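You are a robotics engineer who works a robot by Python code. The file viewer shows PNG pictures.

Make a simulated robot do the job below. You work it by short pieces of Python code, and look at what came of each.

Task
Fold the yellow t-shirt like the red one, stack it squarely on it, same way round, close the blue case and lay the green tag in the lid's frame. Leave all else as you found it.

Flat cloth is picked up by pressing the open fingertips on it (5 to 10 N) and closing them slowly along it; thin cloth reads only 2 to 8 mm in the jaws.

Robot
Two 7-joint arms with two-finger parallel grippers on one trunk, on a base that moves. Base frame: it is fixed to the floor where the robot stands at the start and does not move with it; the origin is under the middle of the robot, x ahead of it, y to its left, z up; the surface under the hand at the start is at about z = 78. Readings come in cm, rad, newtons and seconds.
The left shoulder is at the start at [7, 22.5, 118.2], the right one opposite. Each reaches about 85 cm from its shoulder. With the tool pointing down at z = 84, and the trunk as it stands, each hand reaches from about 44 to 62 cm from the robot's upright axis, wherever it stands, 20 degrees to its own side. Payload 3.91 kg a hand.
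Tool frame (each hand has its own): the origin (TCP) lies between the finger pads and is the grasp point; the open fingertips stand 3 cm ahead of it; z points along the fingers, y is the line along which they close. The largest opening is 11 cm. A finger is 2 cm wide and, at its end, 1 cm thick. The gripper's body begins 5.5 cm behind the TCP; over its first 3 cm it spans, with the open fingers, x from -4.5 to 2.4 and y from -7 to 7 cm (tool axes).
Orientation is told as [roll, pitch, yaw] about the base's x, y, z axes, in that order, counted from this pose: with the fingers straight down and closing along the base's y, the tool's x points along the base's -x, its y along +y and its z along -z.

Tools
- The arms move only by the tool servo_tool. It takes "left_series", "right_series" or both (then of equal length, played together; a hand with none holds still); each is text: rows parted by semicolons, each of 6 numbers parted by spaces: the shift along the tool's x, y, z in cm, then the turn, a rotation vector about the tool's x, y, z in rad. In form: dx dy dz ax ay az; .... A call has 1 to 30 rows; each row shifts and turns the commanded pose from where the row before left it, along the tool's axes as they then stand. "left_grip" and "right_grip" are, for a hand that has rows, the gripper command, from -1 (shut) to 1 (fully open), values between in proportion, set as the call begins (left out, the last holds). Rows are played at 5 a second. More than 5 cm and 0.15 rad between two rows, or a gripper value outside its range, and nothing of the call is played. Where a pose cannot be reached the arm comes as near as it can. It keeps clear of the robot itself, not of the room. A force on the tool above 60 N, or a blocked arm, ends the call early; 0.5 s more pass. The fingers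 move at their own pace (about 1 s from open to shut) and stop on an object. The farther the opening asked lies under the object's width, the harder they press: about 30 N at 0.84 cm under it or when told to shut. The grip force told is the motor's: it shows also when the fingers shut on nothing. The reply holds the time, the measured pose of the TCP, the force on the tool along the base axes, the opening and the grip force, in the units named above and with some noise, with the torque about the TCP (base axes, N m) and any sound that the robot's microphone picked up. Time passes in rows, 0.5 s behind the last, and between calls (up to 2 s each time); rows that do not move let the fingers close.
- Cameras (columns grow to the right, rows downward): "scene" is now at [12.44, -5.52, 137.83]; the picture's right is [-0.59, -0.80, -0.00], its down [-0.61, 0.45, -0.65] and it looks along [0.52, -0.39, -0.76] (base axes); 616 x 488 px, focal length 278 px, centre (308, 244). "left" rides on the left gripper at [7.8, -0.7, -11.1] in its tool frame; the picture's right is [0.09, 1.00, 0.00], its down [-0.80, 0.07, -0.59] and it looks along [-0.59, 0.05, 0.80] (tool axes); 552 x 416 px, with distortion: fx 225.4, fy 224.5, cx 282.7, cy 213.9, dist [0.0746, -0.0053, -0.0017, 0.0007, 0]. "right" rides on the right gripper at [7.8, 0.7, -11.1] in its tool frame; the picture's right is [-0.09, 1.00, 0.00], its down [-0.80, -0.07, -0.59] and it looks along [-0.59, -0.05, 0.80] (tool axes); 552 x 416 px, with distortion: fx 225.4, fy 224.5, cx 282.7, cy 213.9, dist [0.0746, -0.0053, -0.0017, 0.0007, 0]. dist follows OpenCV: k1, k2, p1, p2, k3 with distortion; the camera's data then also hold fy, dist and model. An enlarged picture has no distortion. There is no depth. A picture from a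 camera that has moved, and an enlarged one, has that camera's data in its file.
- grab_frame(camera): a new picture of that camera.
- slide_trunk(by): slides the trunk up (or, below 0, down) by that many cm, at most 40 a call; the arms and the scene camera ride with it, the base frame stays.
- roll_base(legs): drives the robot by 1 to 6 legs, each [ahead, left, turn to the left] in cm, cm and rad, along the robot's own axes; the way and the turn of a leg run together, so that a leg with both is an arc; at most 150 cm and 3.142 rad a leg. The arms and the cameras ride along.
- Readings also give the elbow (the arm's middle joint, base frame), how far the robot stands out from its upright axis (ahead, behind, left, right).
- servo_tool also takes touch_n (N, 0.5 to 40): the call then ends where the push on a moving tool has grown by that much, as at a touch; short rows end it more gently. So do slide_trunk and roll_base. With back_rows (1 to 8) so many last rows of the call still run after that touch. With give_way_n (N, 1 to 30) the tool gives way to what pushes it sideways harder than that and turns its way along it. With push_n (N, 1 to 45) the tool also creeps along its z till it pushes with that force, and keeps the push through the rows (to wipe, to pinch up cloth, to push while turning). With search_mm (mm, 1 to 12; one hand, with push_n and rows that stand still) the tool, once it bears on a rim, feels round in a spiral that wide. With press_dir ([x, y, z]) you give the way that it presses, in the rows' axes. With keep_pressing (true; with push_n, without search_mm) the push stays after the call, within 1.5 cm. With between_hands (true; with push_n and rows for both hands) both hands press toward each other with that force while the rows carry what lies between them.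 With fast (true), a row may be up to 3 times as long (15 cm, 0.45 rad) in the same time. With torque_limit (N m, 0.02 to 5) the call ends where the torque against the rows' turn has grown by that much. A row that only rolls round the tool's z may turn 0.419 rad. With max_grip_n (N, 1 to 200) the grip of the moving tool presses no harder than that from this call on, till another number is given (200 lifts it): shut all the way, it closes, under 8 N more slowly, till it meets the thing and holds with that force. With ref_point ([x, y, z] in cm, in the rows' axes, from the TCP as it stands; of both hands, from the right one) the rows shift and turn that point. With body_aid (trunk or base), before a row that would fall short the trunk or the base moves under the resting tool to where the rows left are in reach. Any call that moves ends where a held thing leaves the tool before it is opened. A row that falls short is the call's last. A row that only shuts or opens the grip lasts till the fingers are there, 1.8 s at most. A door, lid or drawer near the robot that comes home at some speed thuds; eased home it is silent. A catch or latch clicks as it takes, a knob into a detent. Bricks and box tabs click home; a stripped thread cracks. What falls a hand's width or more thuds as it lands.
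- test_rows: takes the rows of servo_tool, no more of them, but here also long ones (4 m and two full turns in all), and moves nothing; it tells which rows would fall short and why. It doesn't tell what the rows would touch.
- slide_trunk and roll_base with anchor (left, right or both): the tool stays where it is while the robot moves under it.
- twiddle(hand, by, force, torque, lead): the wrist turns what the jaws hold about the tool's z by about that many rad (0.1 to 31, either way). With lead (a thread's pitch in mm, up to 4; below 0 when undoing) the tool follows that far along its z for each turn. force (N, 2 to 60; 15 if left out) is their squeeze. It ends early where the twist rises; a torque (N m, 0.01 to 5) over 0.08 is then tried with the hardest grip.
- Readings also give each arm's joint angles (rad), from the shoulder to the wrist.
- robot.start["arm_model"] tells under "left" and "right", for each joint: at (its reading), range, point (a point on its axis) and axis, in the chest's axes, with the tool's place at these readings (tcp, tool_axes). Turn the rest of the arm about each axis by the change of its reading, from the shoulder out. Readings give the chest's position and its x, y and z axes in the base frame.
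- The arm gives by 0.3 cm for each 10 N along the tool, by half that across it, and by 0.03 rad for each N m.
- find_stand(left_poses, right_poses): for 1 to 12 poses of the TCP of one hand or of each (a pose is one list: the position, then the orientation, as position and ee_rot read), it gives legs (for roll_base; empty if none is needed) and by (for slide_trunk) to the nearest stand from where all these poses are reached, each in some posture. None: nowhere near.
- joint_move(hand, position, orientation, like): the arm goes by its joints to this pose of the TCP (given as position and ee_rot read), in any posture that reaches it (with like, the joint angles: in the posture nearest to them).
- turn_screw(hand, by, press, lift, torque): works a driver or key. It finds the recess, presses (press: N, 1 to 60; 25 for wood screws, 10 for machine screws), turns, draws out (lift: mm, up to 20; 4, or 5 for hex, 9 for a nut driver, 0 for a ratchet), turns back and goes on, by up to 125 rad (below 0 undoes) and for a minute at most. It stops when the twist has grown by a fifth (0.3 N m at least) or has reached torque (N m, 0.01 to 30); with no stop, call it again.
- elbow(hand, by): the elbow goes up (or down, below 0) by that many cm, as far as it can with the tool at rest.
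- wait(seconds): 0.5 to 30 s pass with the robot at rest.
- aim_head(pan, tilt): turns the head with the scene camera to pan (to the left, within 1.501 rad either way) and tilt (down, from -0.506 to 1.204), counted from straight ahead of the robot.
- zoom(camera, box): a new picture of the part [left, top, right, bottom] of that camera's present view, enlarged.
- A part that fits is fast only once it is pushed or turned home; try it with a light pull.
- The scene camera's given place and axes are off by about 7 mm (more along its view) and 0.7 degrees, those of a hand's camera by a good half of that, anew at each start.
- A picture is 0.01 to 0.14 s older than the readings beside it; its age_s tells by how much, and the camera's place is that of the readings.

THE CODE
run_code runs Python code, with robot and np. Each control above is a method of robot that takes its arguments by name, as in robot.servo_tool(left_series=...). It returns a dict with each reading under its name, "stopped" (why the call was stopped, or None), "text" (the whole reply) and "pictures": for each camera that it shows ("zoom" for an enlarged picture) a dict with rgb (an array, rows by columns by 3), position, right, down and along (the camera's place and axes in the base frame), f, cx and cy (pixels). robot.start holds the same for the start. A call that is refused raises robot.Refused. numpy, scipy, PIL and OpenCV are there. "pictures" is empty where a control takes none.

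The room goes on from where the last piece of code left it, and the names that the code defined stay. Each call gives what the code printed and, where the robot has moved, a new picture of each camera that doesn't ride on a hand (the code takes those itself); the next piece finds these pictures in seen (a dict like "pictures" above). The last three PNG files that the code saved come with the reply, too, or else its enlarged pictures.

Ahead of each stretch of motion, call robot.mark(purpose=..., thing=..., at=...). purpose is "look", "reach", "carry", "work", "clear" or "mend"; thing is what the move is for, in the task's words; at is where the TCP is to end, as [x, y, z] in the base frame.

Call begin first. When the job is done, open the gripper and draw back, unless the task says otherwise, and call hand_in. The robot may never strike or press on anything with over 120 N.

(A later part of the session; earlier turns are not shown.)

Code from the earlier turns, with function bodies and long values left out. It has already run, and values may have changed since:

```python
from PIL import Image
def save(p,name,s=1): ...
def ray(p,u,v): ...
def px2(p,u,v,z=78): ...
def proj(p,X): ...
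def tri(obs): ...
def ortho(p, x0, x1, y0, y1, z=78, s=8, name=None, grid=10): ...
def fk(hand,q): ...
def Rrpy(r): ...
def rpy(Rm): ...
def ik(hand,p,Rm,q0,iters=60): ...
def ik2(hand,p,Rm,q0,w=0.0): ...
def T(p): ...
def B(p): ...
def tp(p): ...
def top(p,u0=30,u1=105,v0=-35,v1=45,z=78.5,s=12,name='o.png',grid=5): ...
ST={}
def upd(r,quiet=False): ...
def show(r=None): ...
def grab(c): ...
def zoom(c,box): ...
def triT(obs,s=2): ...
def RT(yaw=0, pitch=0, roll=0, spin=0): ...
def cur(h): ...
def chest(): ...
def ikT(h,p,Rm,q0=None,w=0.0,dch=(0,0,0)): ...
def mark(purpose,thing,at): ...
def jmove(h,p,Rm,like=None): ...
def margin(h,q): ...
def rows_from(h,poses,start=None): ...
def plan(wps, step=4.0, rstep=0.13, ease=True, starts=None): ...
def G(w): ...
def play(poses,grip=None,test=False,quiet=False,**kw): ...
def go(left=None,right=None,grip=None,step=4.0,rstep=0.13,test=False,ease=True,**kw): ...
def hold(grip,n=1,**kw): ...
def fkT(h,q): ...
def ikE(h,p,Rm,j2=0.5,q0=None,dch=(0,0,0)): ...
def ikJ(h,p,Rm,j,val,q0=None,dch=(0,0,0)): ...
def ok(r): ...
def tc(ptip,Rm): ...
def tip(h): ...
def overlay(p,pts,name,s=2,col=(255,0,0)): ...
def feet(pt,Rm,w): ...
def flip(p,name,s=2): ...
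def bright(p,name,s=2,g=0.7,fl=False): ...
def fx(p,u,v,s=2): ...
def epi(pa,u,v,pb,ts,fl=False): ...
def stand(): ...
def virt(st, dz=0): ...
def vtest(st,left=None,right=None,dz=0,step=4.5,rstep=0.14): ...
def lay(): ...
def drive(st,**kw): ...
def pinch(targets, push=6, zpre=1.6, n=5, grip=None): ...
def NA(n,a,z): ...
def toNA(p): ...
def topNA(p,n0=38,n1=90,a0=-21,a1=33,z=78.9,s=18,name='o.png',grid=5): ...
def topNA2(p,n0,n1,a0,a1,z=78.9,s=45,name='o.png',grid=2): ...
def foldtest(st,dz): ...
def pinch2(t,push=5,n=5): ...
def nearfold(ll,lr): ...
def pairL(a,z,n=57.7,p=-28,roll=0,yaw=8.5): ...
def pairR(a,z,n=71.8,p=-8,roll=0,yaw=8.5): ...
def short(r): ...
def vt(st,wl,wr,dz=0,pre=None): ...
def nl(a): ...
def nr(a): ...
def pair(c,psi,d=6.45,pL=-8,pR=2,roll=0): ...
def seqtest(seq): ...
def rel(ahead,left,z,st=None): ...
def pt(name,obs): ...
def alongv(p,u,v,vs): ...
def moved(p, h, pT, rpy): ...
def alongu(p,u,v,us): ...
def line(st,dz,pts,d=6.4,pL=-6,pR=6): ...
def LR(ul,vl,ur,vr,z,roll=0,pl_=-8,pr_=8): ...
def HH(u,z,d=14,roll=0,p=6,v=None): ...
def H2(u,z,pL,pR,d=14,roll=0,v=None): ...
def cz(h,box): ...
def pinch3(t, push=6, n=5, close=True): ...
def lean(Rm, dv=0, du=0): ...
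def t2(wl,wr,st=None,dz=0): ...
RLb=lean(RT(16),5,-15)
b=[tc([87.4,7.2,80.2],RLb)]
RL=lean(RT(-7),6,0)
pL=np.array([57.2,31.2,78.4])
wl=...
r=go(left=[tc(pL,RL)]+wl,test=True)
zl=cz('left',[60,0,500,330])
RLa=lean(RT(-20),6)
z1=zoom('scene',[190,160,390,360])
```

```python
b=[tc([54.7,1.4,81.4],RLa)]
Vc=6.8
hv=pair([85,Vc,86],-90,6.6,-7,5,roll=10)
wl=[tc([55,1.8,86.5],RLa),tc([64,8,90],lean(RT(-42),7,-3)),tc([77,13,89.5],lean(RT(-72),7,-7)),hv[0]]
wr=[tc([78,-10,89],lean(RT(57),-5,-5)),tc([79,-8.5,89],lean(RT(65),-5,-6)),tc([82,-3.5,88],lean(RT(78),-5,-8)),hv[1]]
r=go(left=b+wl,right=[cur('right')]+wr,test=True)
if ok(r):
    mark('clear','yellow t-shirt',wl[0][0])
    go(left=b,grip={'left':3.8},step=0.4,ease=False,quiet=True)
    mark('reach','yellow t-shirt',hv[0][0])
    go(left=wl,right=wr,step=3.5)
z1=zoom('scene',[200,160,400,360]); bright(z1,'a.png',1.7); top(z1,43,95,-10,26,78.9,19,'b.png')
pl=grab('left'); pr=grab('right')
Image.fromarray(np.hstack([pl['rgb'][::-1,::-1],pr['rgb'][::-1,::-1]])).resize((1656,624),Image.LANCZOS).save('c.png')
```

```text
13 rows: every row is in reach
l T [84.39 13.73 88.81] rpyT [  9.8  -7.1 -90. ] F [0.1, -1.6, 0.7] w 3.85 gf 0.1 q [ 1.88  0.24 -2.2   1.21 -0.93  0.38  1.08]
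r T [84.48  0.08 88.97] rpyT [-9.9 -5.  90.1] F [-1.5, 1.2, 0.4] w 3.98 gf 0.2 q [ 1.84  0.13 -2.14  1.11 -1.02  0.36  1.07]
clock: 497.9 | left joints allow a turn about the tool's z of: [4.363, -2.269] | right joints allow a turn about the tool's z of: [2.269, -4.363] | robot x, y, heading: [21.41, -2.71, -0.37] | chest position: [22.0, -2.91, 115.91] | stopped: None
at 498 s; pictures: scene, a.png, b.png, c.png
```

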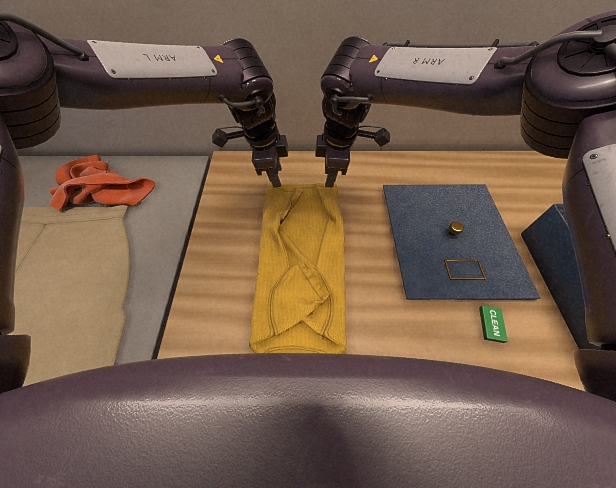

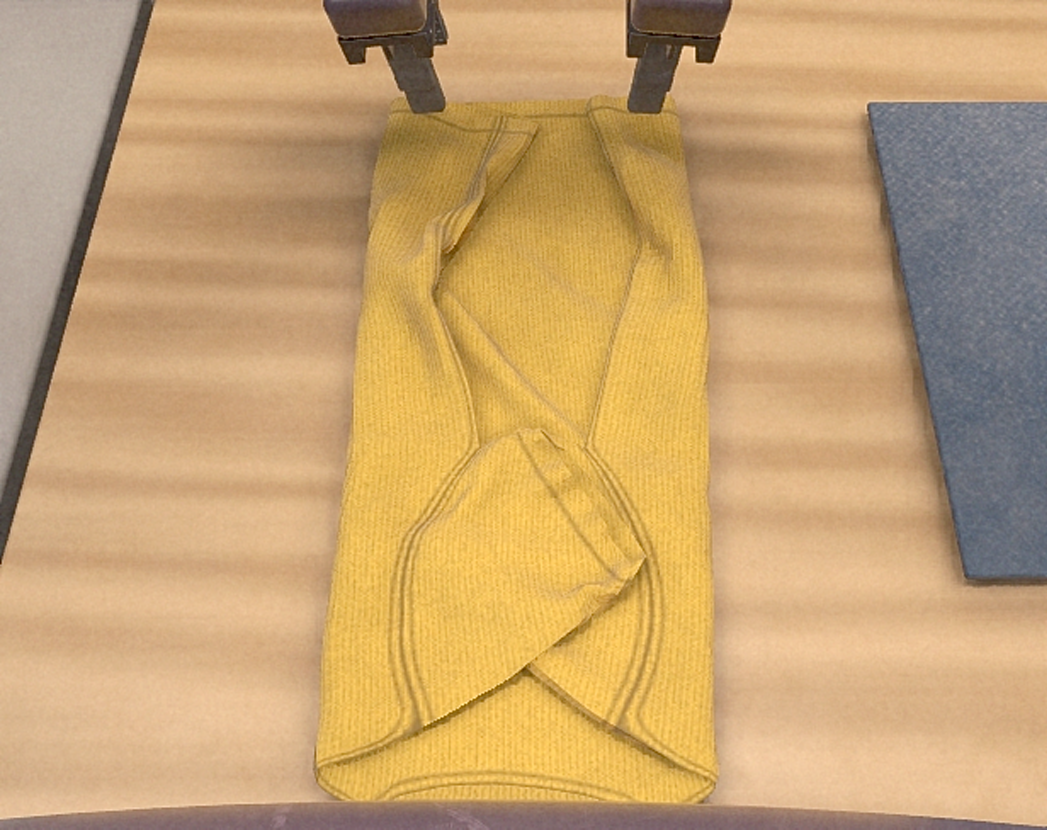

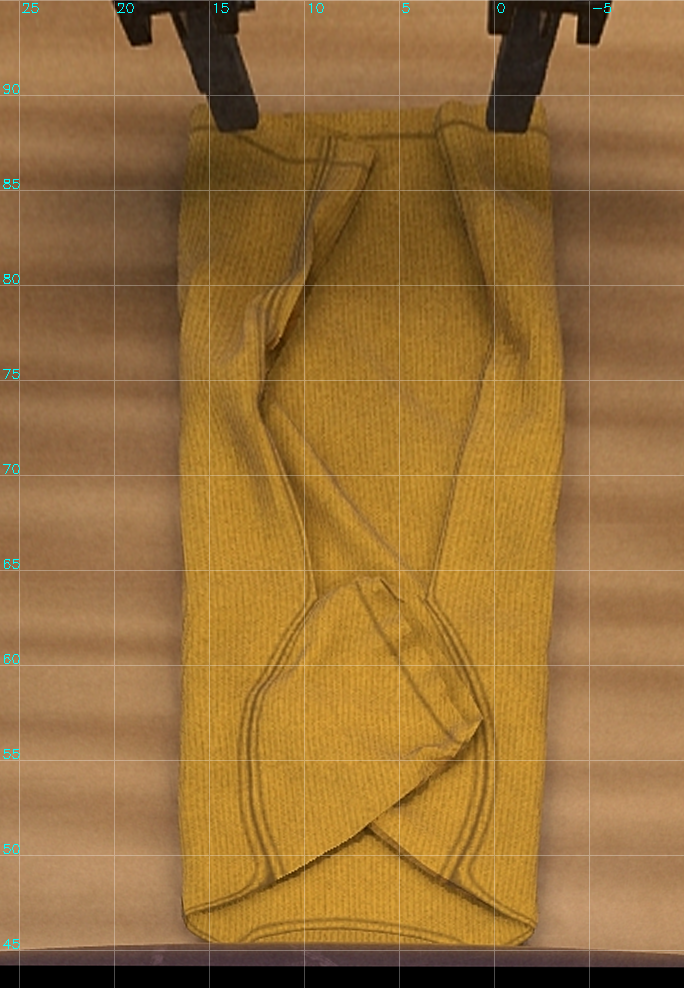

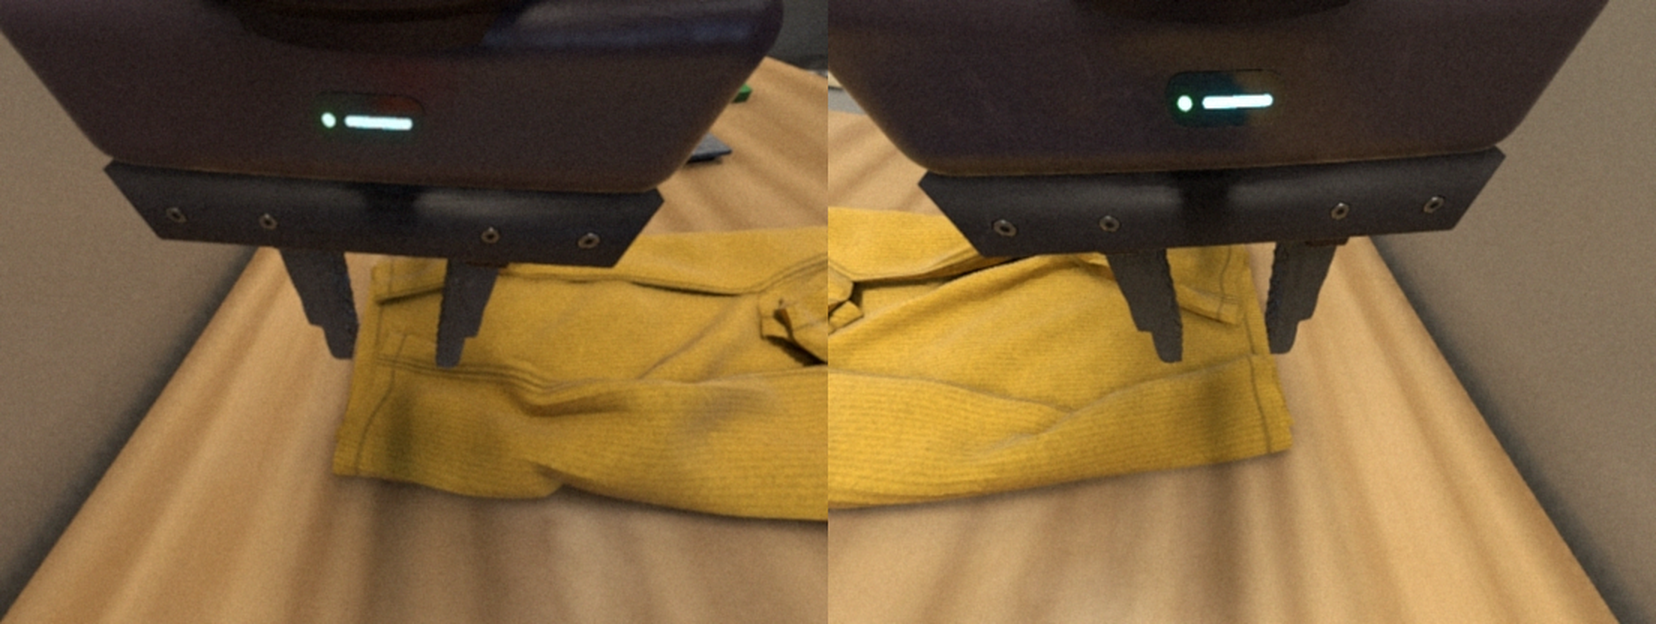

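```python
print(ST['text'])
print(robot.start['text'])
st=stand()
for du in (0,1.5,3):
  for dz in (0,-4):
    res=[]
    for p in (6,10):
      for roll in (-3,0,3):
        w=pair([87.9,Vc,78.4],-90,6.6,-p,p,roll=roll); w0=pair([87.9,Vc,81],-90,6.6,-p,p,roll=roll+3)
        r=seqtest([([st[0]+du,st[1],0],dz,w0),([st[0]+du,st[1],0],dz,w)]); res.append((p,roll,ok(r)))
    print(du,dz,res)
```

```text
clock: 497.9
left_position: [83.68, -17.57, 88.81]
left_ee_rot: [0.171, -0.124, -1.939]
left_wrist_force: [0.1, -1.6, 0.7]
left_wrist_torque: [0.24, 0.06, 0.21]
left_grip_width: 3.85
left_gripper_force: 0.1
left_joint angles: [1.878, 0.237, -2.201, 1.206, -0.932, 0.384, 1.079]
left_elbow: [64.6, 10.5, 123.8]
right_position: [78.84, -30.34, 88.97]
right_ee_rot: [-0.173, -0.087, 1.204]
right_wrist_force: [-1.5, 1.2, 0.4]
right_wrist_torque: [-0.23, 0.0, 0.04]
right_grip_width: 3.98
right_gripper_force: 0.2
right_joint angles: [1.838, 0.127, -2.14, 1.107, -1.019, 0.363, 1.07]
right_elbow: [46.2, -38.8, 122.8]
left joints allow a turn about the tool's z of: [4.363, -2.269]
right joints allow a turn about the tool's z of: [2.269, -4.363]
trunk travel left (down, up): [-65.4, 28.6]
robot x, y, heading: [21.41, -2.71, -0.37]
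stands out: [68.0, 26.0, 36.0, 33.0]
chest position: [22.0, -2.91, 115.91]
chest axes: [[0.9324, -0.3615, -0.0055], [0.3615, 0.9324, -0.0003], [0.0052, -0.0017, 1.0]]
head pan, tilt: [-0.002, 0.998]
clock: 0.0
left_position: [37.17, -5.48, 103.7]
left_ee_rot: [0.002, 0.002, -0.002]
left_wrist_force: [0.0, 0.0, 0.0]
left_wrist_torque: [0.0, 0.0, 0.0]
left_grip_width: 11.0
left_gripper_force: 0.1
left_joint angles: [2.667, -0.077, -2.224, 1.92, -0.48, 0.801, -2.625]
left_elbow: [21.7, 18.6, 144.2]
right_position: [35.7, -49.97, 104.99]
right_ee_rot: [0.002, 0.002, -0.002]
right_wrist_force: [0.0, 0.0, 0.0]
right_wrist_torque: [0.0, 0.0, 0.0]
right_grip_width: 11.0
right_gripper_force: 0.0
right_joint angles: [0.138, 2.25, -0.272, 1.88, -1.246, 0.604, 1.84]
right_elbow: [6.4, -46.2, 136.7]
trunk travel left (down, up): [-67.7, 26.3]
robot x, y, heading: [-0.05, 0.14, -0.002]
stands out: [42.0, 26.0, 28.0, 57.0]
chest position: [0.34, -0.27, 118.19]
chest axes: [[1.0, 0.0, -0.0028], [0.0, 1.0, 0.0023], [0.0028, -0.0023, 1.0]]
head pan, tilt: [-0.635, 0.859]
0 0 [(6, -3, False), (6, 0, False), (6, 3, True), (10, -3, False), (10, 0, True), (10, 3, True)]
0 -4 [(6, -3, False), (6, 0, True), (6, 3, True), (10, -3, False), (10, 0, True), (10, 3, True)]
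1.5 0 [(6, -3, False), (6, 0, True), (6, 3, True), (10, -3, True), (10, 0, True), (10, 3, True)]
1.5 -4 [(6, -3, True), (6, 0, True), (6, 3, True), (10, -3, True), (10, 0, True), (10, 3, True)]
3 0 [(6, -3, True), (6, 0, True), (6, 3, True), (10, -3, True), (10, 0, True), (10, 3, True)]
3 -4 [(6, -3, True), (6, 0, True), (6, 3, True), (10, -3, True), (10, 0, True), (10, 3, True)]
at 498 s; pictures: scene
```

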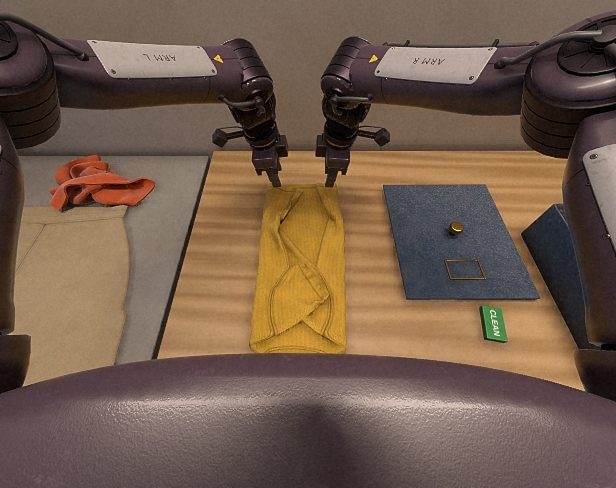

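```python
for st2 in ([23.3,2.6,0],[23.3,2.6,2],[23.8,2.0,2.5]):
    res=[]
    for p in (6,8):
      for roll in (-6,-4,-2,0):
        w=pair([87.9,Vc,78.4],-90,6.6,-p,p,roll=roll); w0=pair([87.9,Vc,81],-90,6.6,-p,p,roll=roll+3)
        r=seqtest([(st2,0,w0),(st2,0,w)]); res.append((p,roll,ok(r)))
    print(st2,res)
zl=cz('left',[150,60,400,250]); top(zl,76,93,4,20,78.7,45,'a.png',grid=2)
zr=cz('right',[160,60,410,250]); top(zr,76,93,-6,10,78.7,45,'b.png',grid=2)
```

```text
[23.3, 2.6, 0] [(6, -6, False), (6, -4, False), (6, -2, True), (6, 0, True), (8, -6, False), (8, -4, True), (8, -2, True), (8, 0, True)]
[23.3, 2.6, 2] [(6, -6, False), (6, -4, True), (6, -2, True), (6, 0, True), (8, -6, False), (8, -4, True), (8, -2, True), (8, 0, True)]
[23.8, 2.0, 2.5] [(6, -6, False), (6, -4, True), (6, -2, True), (6, 0, True), (8, -6, True), (8, -4, True), (8, -2, True), (8, 0, True)]
at 498 s; pictures: scene, a.png, b.png
```

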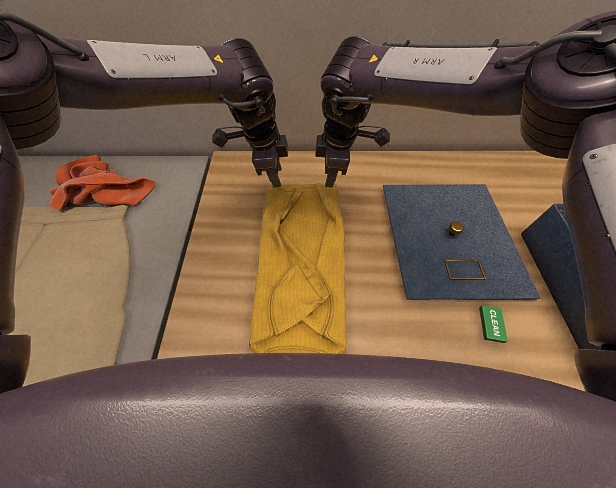

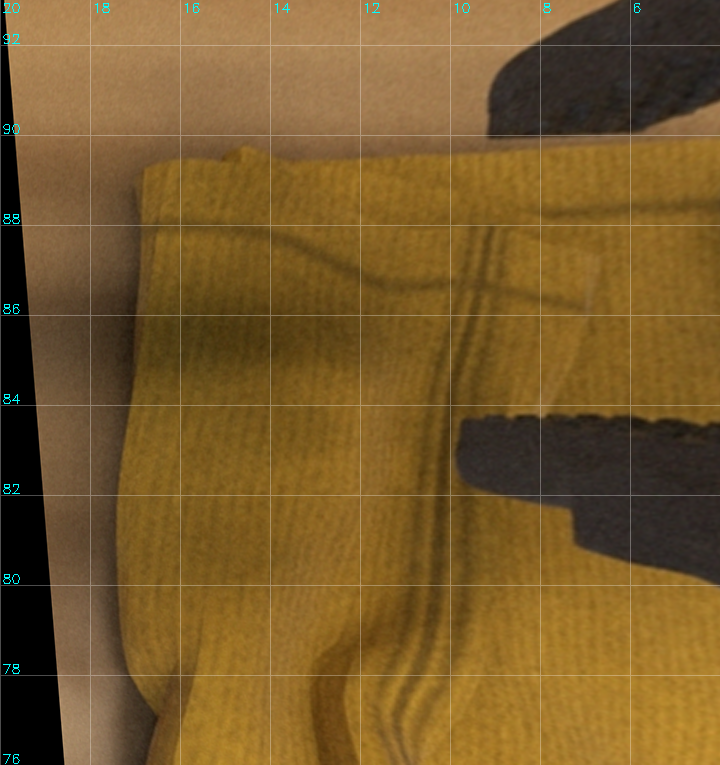

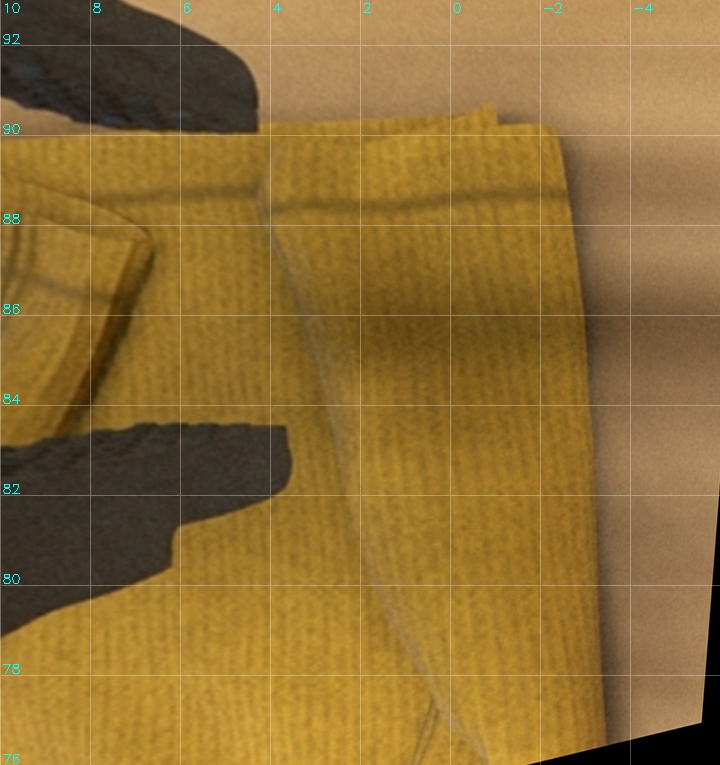

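```python
def LR2(ul,vl,ur,vr,z,roll=0,pl_=-7,pr_=7,psi=-90): return tc([ul,vl,z],RT(psi,pl_,roll,0)),tc([ur,vr,z],RT(psi,pr_,roll,180))
for st2 in ([24.5,1.2,2],[24.5,1.2,3.5],[25.2,0.3,2],[25.2,0.3,3.5]):
    res=[]
    for roll in (-7,-5,-3,-1):
        w=LR2(88.3,14.0,89.1,0.1,78.4,roll); w0=LR2(88.3,14.0,89.1,0.1,81,roll+3)
        r=seqtest([(st2,0,w0),(st2,0,w)]); res.append((roll,ok(r)))
    print(st2,res)
for sb in (12,15):
  st2=[25,0.5,2.5]; st3=[sb,0.5,2.5]
  seq=[(st2,0,LR2(86,14,86.6,0.1,85,4)),(st2,0,LR2(80,14,80.4,0.1,93,4)),(st2,0,LR2(72,14,72.2,0.1,96,0)),(st3,0,LR2(60,14,60,0.1,95,0)),(st3,0,LR2(52,14,52,0.1,90,0)),(st3,0,LR2(46,14,46,0.1,81,0)),(st3,0,LR2(44,14,44,0.1,81,0)),(st3,0,LR2(44,14,44,0.1,86,0)),(st3,0,LR2(65,14,65,0.1,78.4,-8))]
  print(sb,short(seqtest(seq)))
```

```text
[24.5, 1.2, 2] [(-7, False), (-5, False), (-3, True), (-1, True)]
[24.5, 1.2, 3.5] [(-7, False), (-5, True), (-3, True), (-1, True)]
[25.2, 0.3, 2] [(-7, False), (-5, True), (-3, True), (-1, True)]
[25.2, 0.3, 3.5] [(-7, False), (-5, True), (-3, True), (-1, True)]
12 every row is in reach
15 every row is in reach
at 498 s; pictures: scene
```

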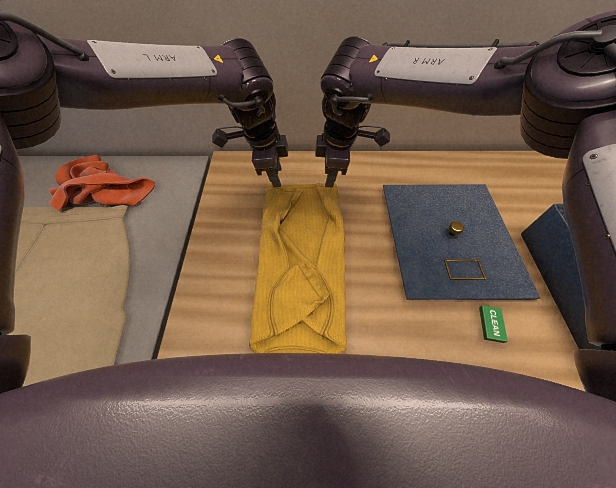

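```python
w=LR2(88.3,14.0,89.1,0.1,78.4,-3)
mark('reach','yellow t-shirt',w[0][0])
r=drive([25.0,0.4,2.5])
w0=LR2(88.3,14.0,89.1,0.1,81.2,-1)
r=go(left=[w0[0],w[0]],right=[w0[1],w[1]],test=True)
if ok(r):
    go(left=[w0[0]],right=[w0[1]],step=2.0,rstep=0.08,grip={'left':3.6,'right':3.6})
    zl=cz('left',[170,70,400,244]); overlay(zl,feet(np.array([88.3,14,78.6]),w[0][1],3.6),'a.png')
    zr=cz('right',[170,70,400,244]); overlay(zr,feet(np.array([89.1,0.1,78.6]),w[1][1],3.6),'b.png')
```

```text
l T [88.1  11.7  88.81] rpyT [  9.8  -7.1 -87.5] F [-0.4, -2.2, 0.3] w 3.85 gf 0.1 q [ 1.88  0.24 -2.2   1.21 -0.93  0.39  1.08]
r T [88.75 -1.92 88.96] rpyT [-9.9 -5.  92.6] F [-0.6, 0.6, 0.2] w 3.98 gf 0.1 q [ 1.84  0.13 -2.14  1.11 -1.02  0.36  1.07]
clock: 499.5 | robot x, y, heading: [23.77, -8.49, -0.333] | chest position: [24.13, -8.88, 115.91] | stopped: None
stand [25.23  0.64  2.02]
4 rows: every row is in reach
l T [88.42 14.38 84.18] rpyT [ -0.9  -7.  -90.2] F [-0.3, -2.9, 0.6] w 3.54 gf 0.1 q [ 1.71  0.12 -2.23  0.83 -1.06  0.62  0.79]
r T [89.11 -0.37 84.2 ] rpyT [ 1.  -6.9 89.9] F [-0.5, 1.7, 0.8] w 3.56 gf 0.0 q [ 1.67 -0.09 -2.26  0.68 -1.06  0.68  0.96]
clock: 501.4 | left joints allow a turn about the tool's z of: [4.014, -2.618] | right joints allow a turn about the tool's z of: [2.443, -4.189] | robot x, y, heading: [23.76, -8.48, -0.331] | chest position: [24.12, -8.84, 115.89] | stopped: None
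at 501 s; pictures: scene, a.png, b.png
```

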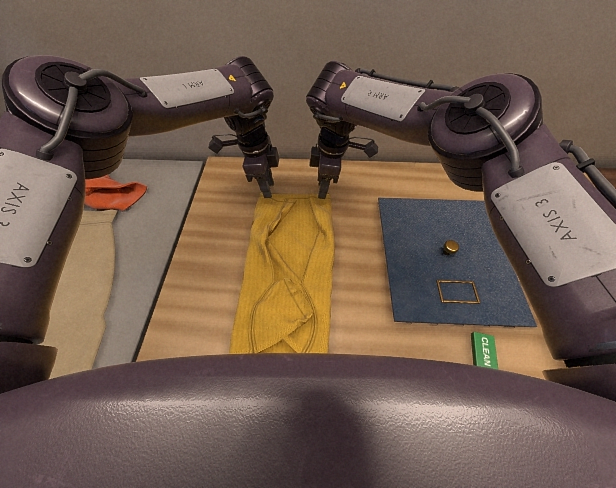

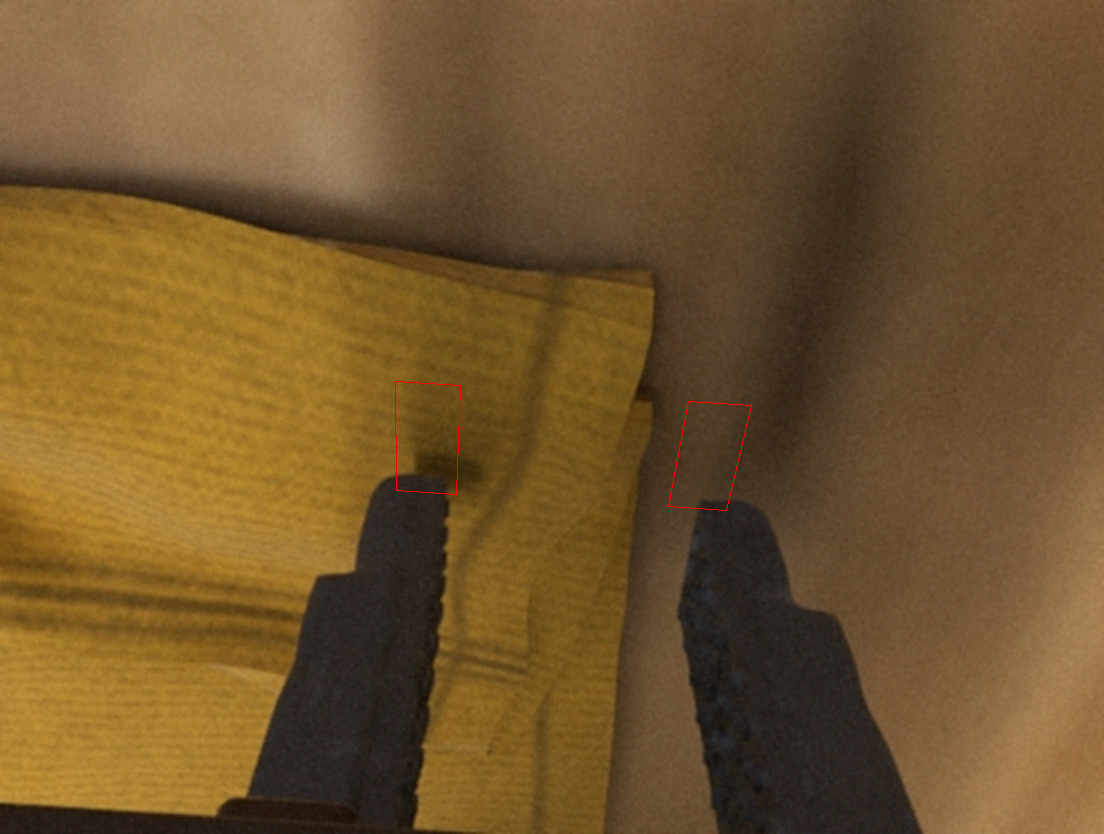

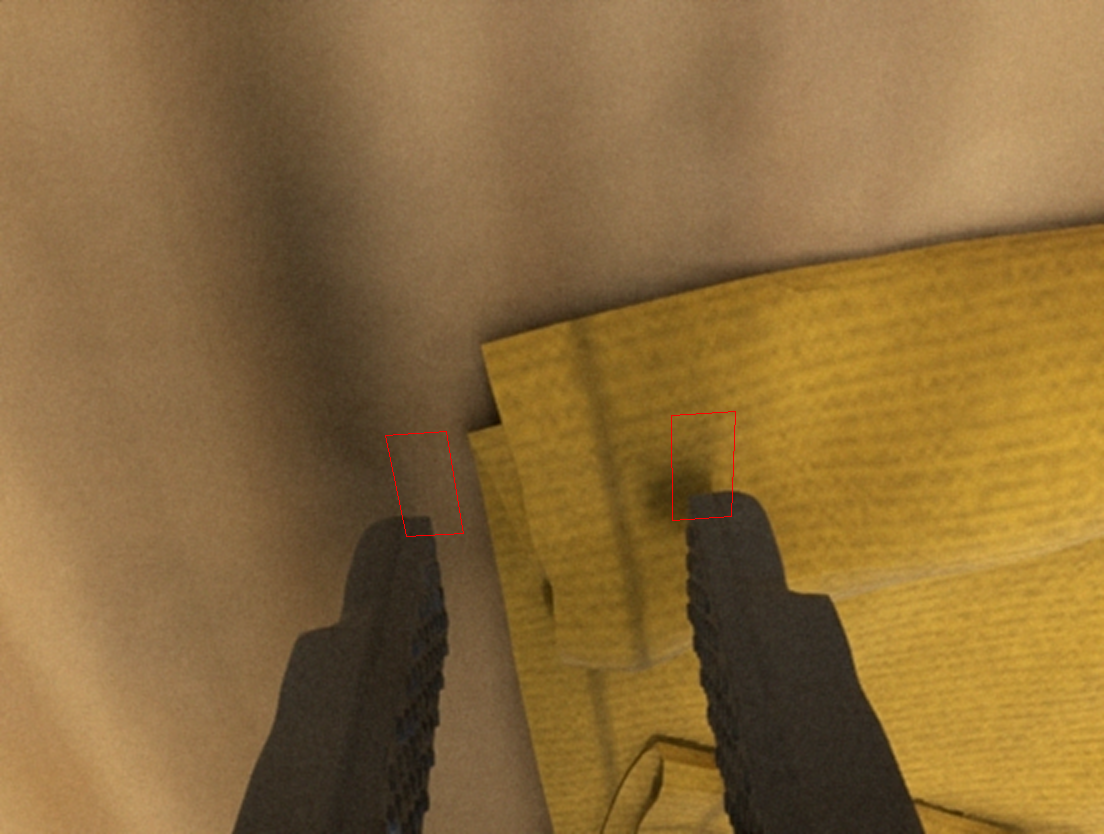

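```python
w=LR2(88.2,14.4,89.1,0.0,78.42,-4)
r=go(left=[w[0]],right=[w[1]],test=True)
if ok(r):
    pinch3({'left':(np.array([88.2,14.4,78.42]),w[0][1]),'right':(np.array([89.1,0.0,78.42]),w[1][1])})
    zl=cz('left',[150,60,420,260]); bright(zl,'a.png',1.6,0.8,True)
    zr=cz('right',[150,60,420,260]); bright(zr,'b.png',1.6,0.8,True)
    z1=zoom('scene',[200,160,400,360]); top(z1,45,95,-10,26,78.9,19,'c.png')
```

```text
1 rows: every row is in reach
down {'left': (array([88.2 , 14.41, 78.39]), [1.2, -2.6, 2.9]), 'right': (array([89.16,  0.02, 78.4 ]), [-0.4, 1.3, 4.9])}
down {'left': (array([88.2 , 14.4 , 78.34]), [1.8, -2.7, 5.2]), 'right': (array([89.2 ,  0.04, 78.37]), [-1.6, 0.8, 8.0])}
l T [88.36 14.71 81.4 ] rpyT [ -4.   -7.3 -89.9] F [0.7, -2.1, 5.5] w 0.39 gf 30.1 q [ 1.62  0.03 -2.32  0.65 -1.06  0.74  0.74]
r T [89.3  -0.29 81.46] rpyT [ 4.2 -7.3 90.2] F [-2.6, 1.5, 6.6] w 0.34 gf 29.7 q [ 1.56 -0.21 -2.46  0.43 -0.99  0.91  0.96]
clock: 505.7 | left joints allow a turn about the tool's z of: [4.014, -2.618] | right joints allow a turn about the tool's z of: [2.094, -4.189] | robot x, y, heading: [23.76, -8.48, -0.331] | chest position: [23.95, -8.77, 115.89] | stopped: None
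tips {'left': array([88.15, 14.33, 78.43]), 'right': array([89.08,  0.09, 78.49])}
at 506 s; pictures: scene, a.png, b.png, c.png
```

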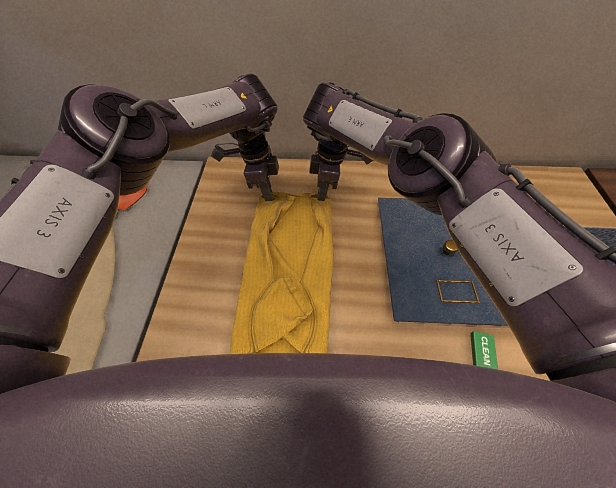

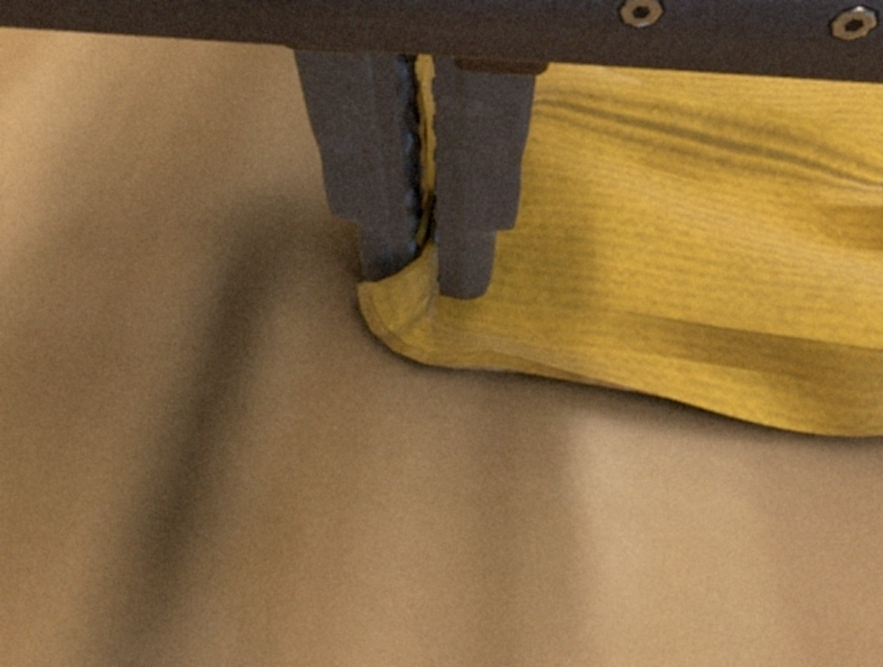

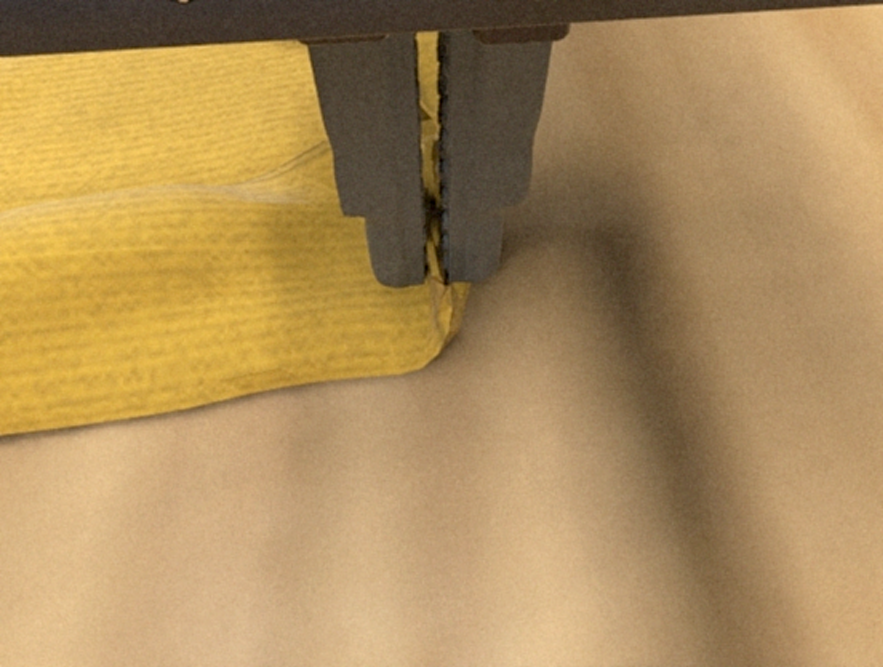

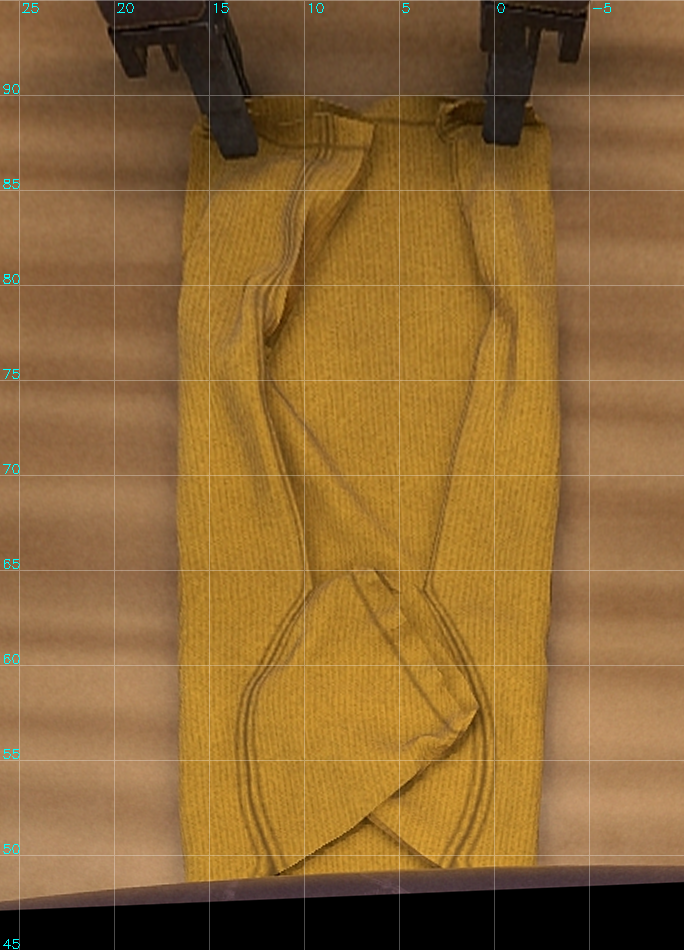

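```python
def FH(u,z,roll,du=0.8): return LR2(u-du/2,14.3,u+du/2,0.1,z,roll)
ws=[FH(87.6,82,1),FH(85,87.5,4),FH(80.5,92.5,4),FH(74,95.5,3)]
r=go(left=[w[0] for w in ws],right=[w[1] for w in ws],test=True,step=2.4)
ws2=[FH(56,93,5,0),FH(51,88,8,-0.4),FH(48.6,84,10,-0.6)]
r2=vtest([14,2.3,0],[FH(63,95.5,3)[0]]+[w[0] for w in ws2]+[FH(44,81,12)[0]],[FH(63,95.5,3)[1]]+[w[1] for w in ws2]+[FH(44,81,12)[1]])
if ok(r) and ok(r2):
    mark('work','yellow t-shirt',FH(46.6,81,10)[0][0])
    go(left=[w[0] for w in ws],right=[w[1] for w in ws],step=2.4,quiet=True)
    drive([14.3,2.3,0])
    r=go(left=[w[0] for w in ws2],right=[w[1] for w in ws2],test=True,step=2.2)
    if ok(r): go(left=[w[0] for w in ws2],right=[w[1] for w in ws2],step=2.2)
ps=grab('scene'); bright(ps,'a.png',2)
pl=grab('left'); pr=grab('right')
Image.fromarray(np.hstack([pl['rgb'][::-1,::-1],pr['rgb'][::-1,::-1]])).resize((1656,624),Image.LANCZOS).save('c.png')
```

```text
11 rows: every row is in reach
[14, 2.3, 0] 16 16 every row is in reach
l T [62.99 14.45 98.28] rpyT [  2.9  -6.8 -91.9] F [0.9, -2.3, 0.5] w 0.39 gf 30.4 q [ 2.12  0.61 -1.99  1.81 -1.23  0.41  1.17]
r T [63.22 -0.43 98.18] rpyT [-3.2 -6.8 87.9] F [-0.9, 0.6, -0.3] w 0.34 gf 29.9 q [ 2.05  0.35 -1.9   1.69 -1.22  0.39  1.41]
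clock: 510.9 | robot x, y, heading: [13.88, -3.23, -0.361] | chest position: [14.39, -3.42, 115.83] | stopped: None
stand [14.11  1.98  0.42]
11 rows: every row is in reach
l T [48.42 14.63 86.95] rpyT [  9.8  -6.8 -90.1] F [-1.6, -2.0, 1.0] w 0.39 gf 29.7 q [ 1.94  0.78 -2.09  2.4  -1.09 -0.17  1.55]
r T [47.82 -0.31 86.9 ] rpyT [-9.9 -7.  90.1] F [-1.0, 2.4, 1.0] w 0.34 gf 29.6 q [ 1.88  0.36 -1.96  2.26 -1.11 -0.15  1.87]
clock: 514.3 | left joints allow a turn about the tool's z of: [4.538, -1.396] | right joints allow a turn about the tool's z of: [1.222, -5.061] | robot x, y, heading: [13.88, -3.23, -0.363] | chest position: [14.32, -3.39, 115.85] | stopped: None
at 514 s; pictures: scene, a.png, c.png
```

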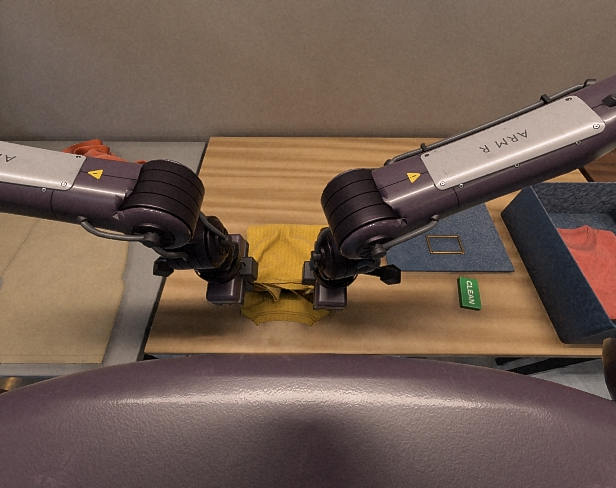

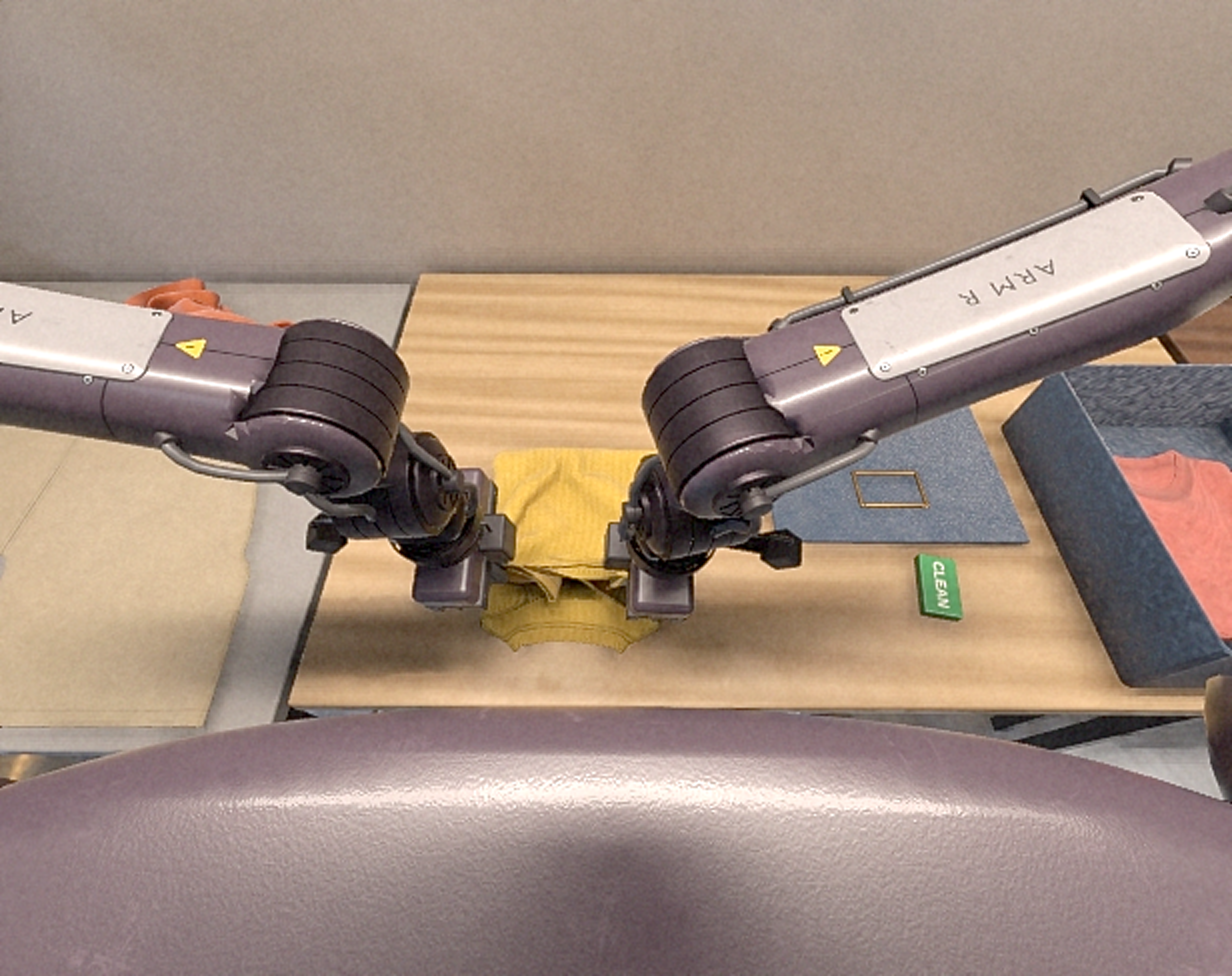

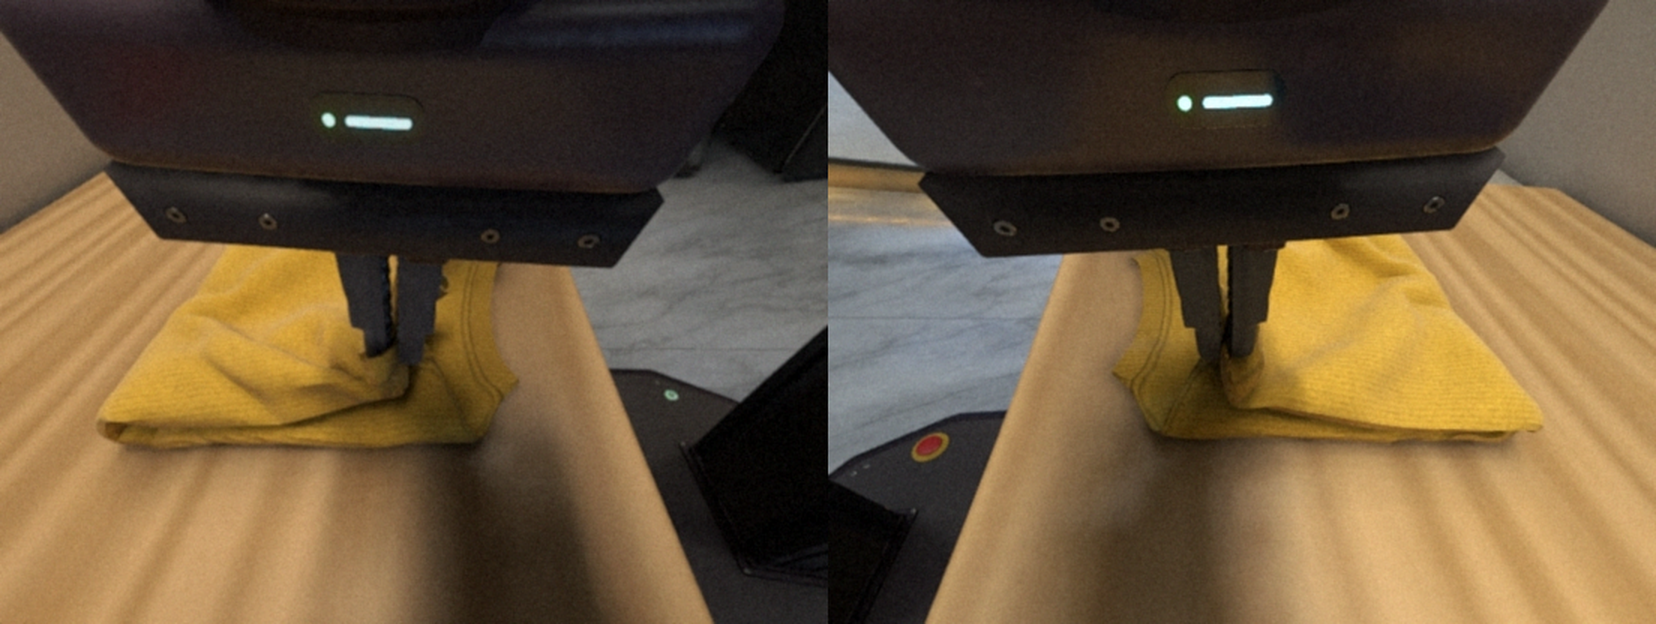

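```python
zl=cz('left',[90,60,520,385]); top(zl,40,72,4,24,79.0,28,'a.png',grid=2)
zr=cz('right',[40,60,470,385]); top(zr,40,72,-10,10,79.0,28,'b.png',grid=2)
z1=zoom('scene',[215,210,355,335]); top(z1,38,74,-8,22,78.9,26,'c.png',grid=2)
```

```text
at 514 s; pictures: a.png, b.png, c.png
```

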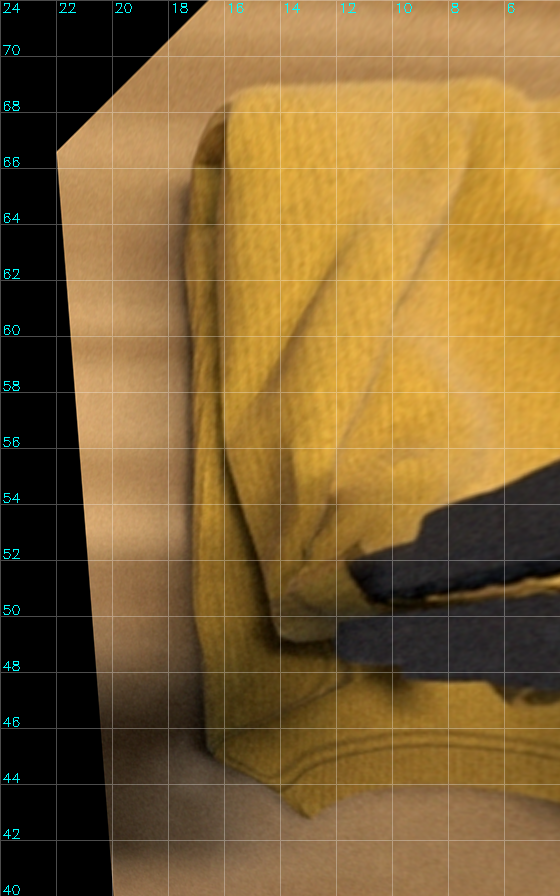

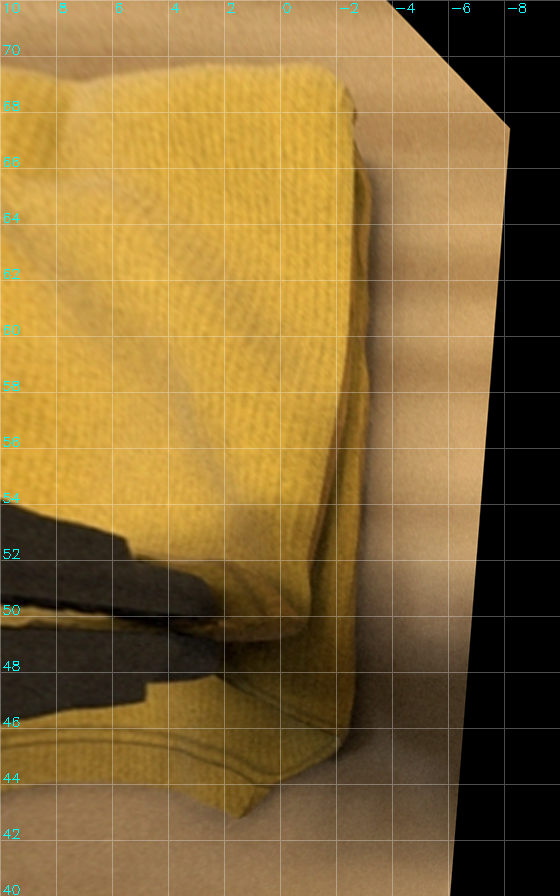

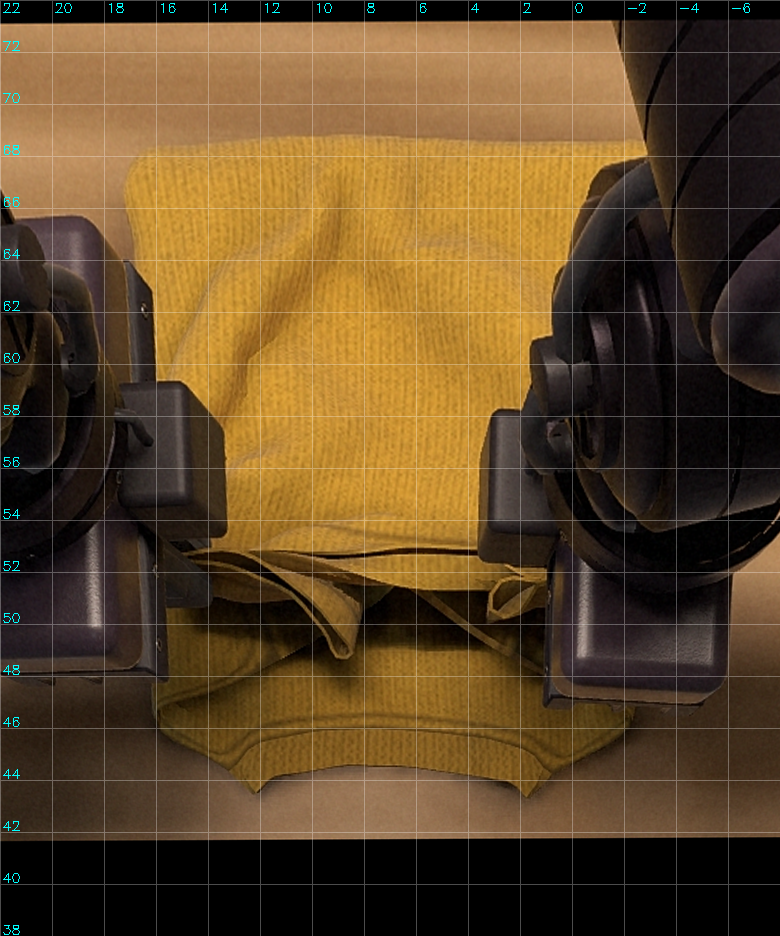

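```python
w=LR2(46.2,14.4,45.2,0.0,81.2,12)
r=go(left=[w[0]],right=[w[1]],test=True)
if ok(r):
    mark('work','yellow t-shirt',w[0][0])
    go(left=[w[0]],right=[w[1]],step=1.0)
zl=cz('left',[90,60,550,405]); top(zl,40,72,4,24,79.0,28,'a.png',grid=2)
zr=cz('right',[5,60,465,405]); top(zr,40,72,-10,10,79.0,28,'b.png',grid=2)
z1=zoom('scene',[215,210,355,335]); top(z1,38,74,-8,22,78.9,26,'c.png',grid=2)
```

```text
2 rows: every row is in reach
l T [45.65 14.83 84.1 ] rpyT [ 12.   -7.4 -90. ] F [-0.7, -1.9, 0.2] w 0.39 gf 29.8 q [ 1.85  0.78 -2.15  2.47 -1.05 -0.37  1.57]
r T [44.64 -0.34 84.13] rpyT [-11.9  -7.   90. ] F [-1.0, 1.3, 0.8] w 0.34 gf 29.8 q [ 1.81  0.28 -2.01  2.32 -1.11 -0.31  1.98]
clock: 516.0 | left joints allow a turn about the tool's z of: [4.712, -1.396] | right joints allow a turn about the tool's z of: [1.047, -5.236] | robot x, y, heading: [13.89, -3.23, -0.363] | chest position: [14.31, -3.38, 115.85] | stopped: None
at 516 s; pictures: scene, a.png, b.png, c.png
```

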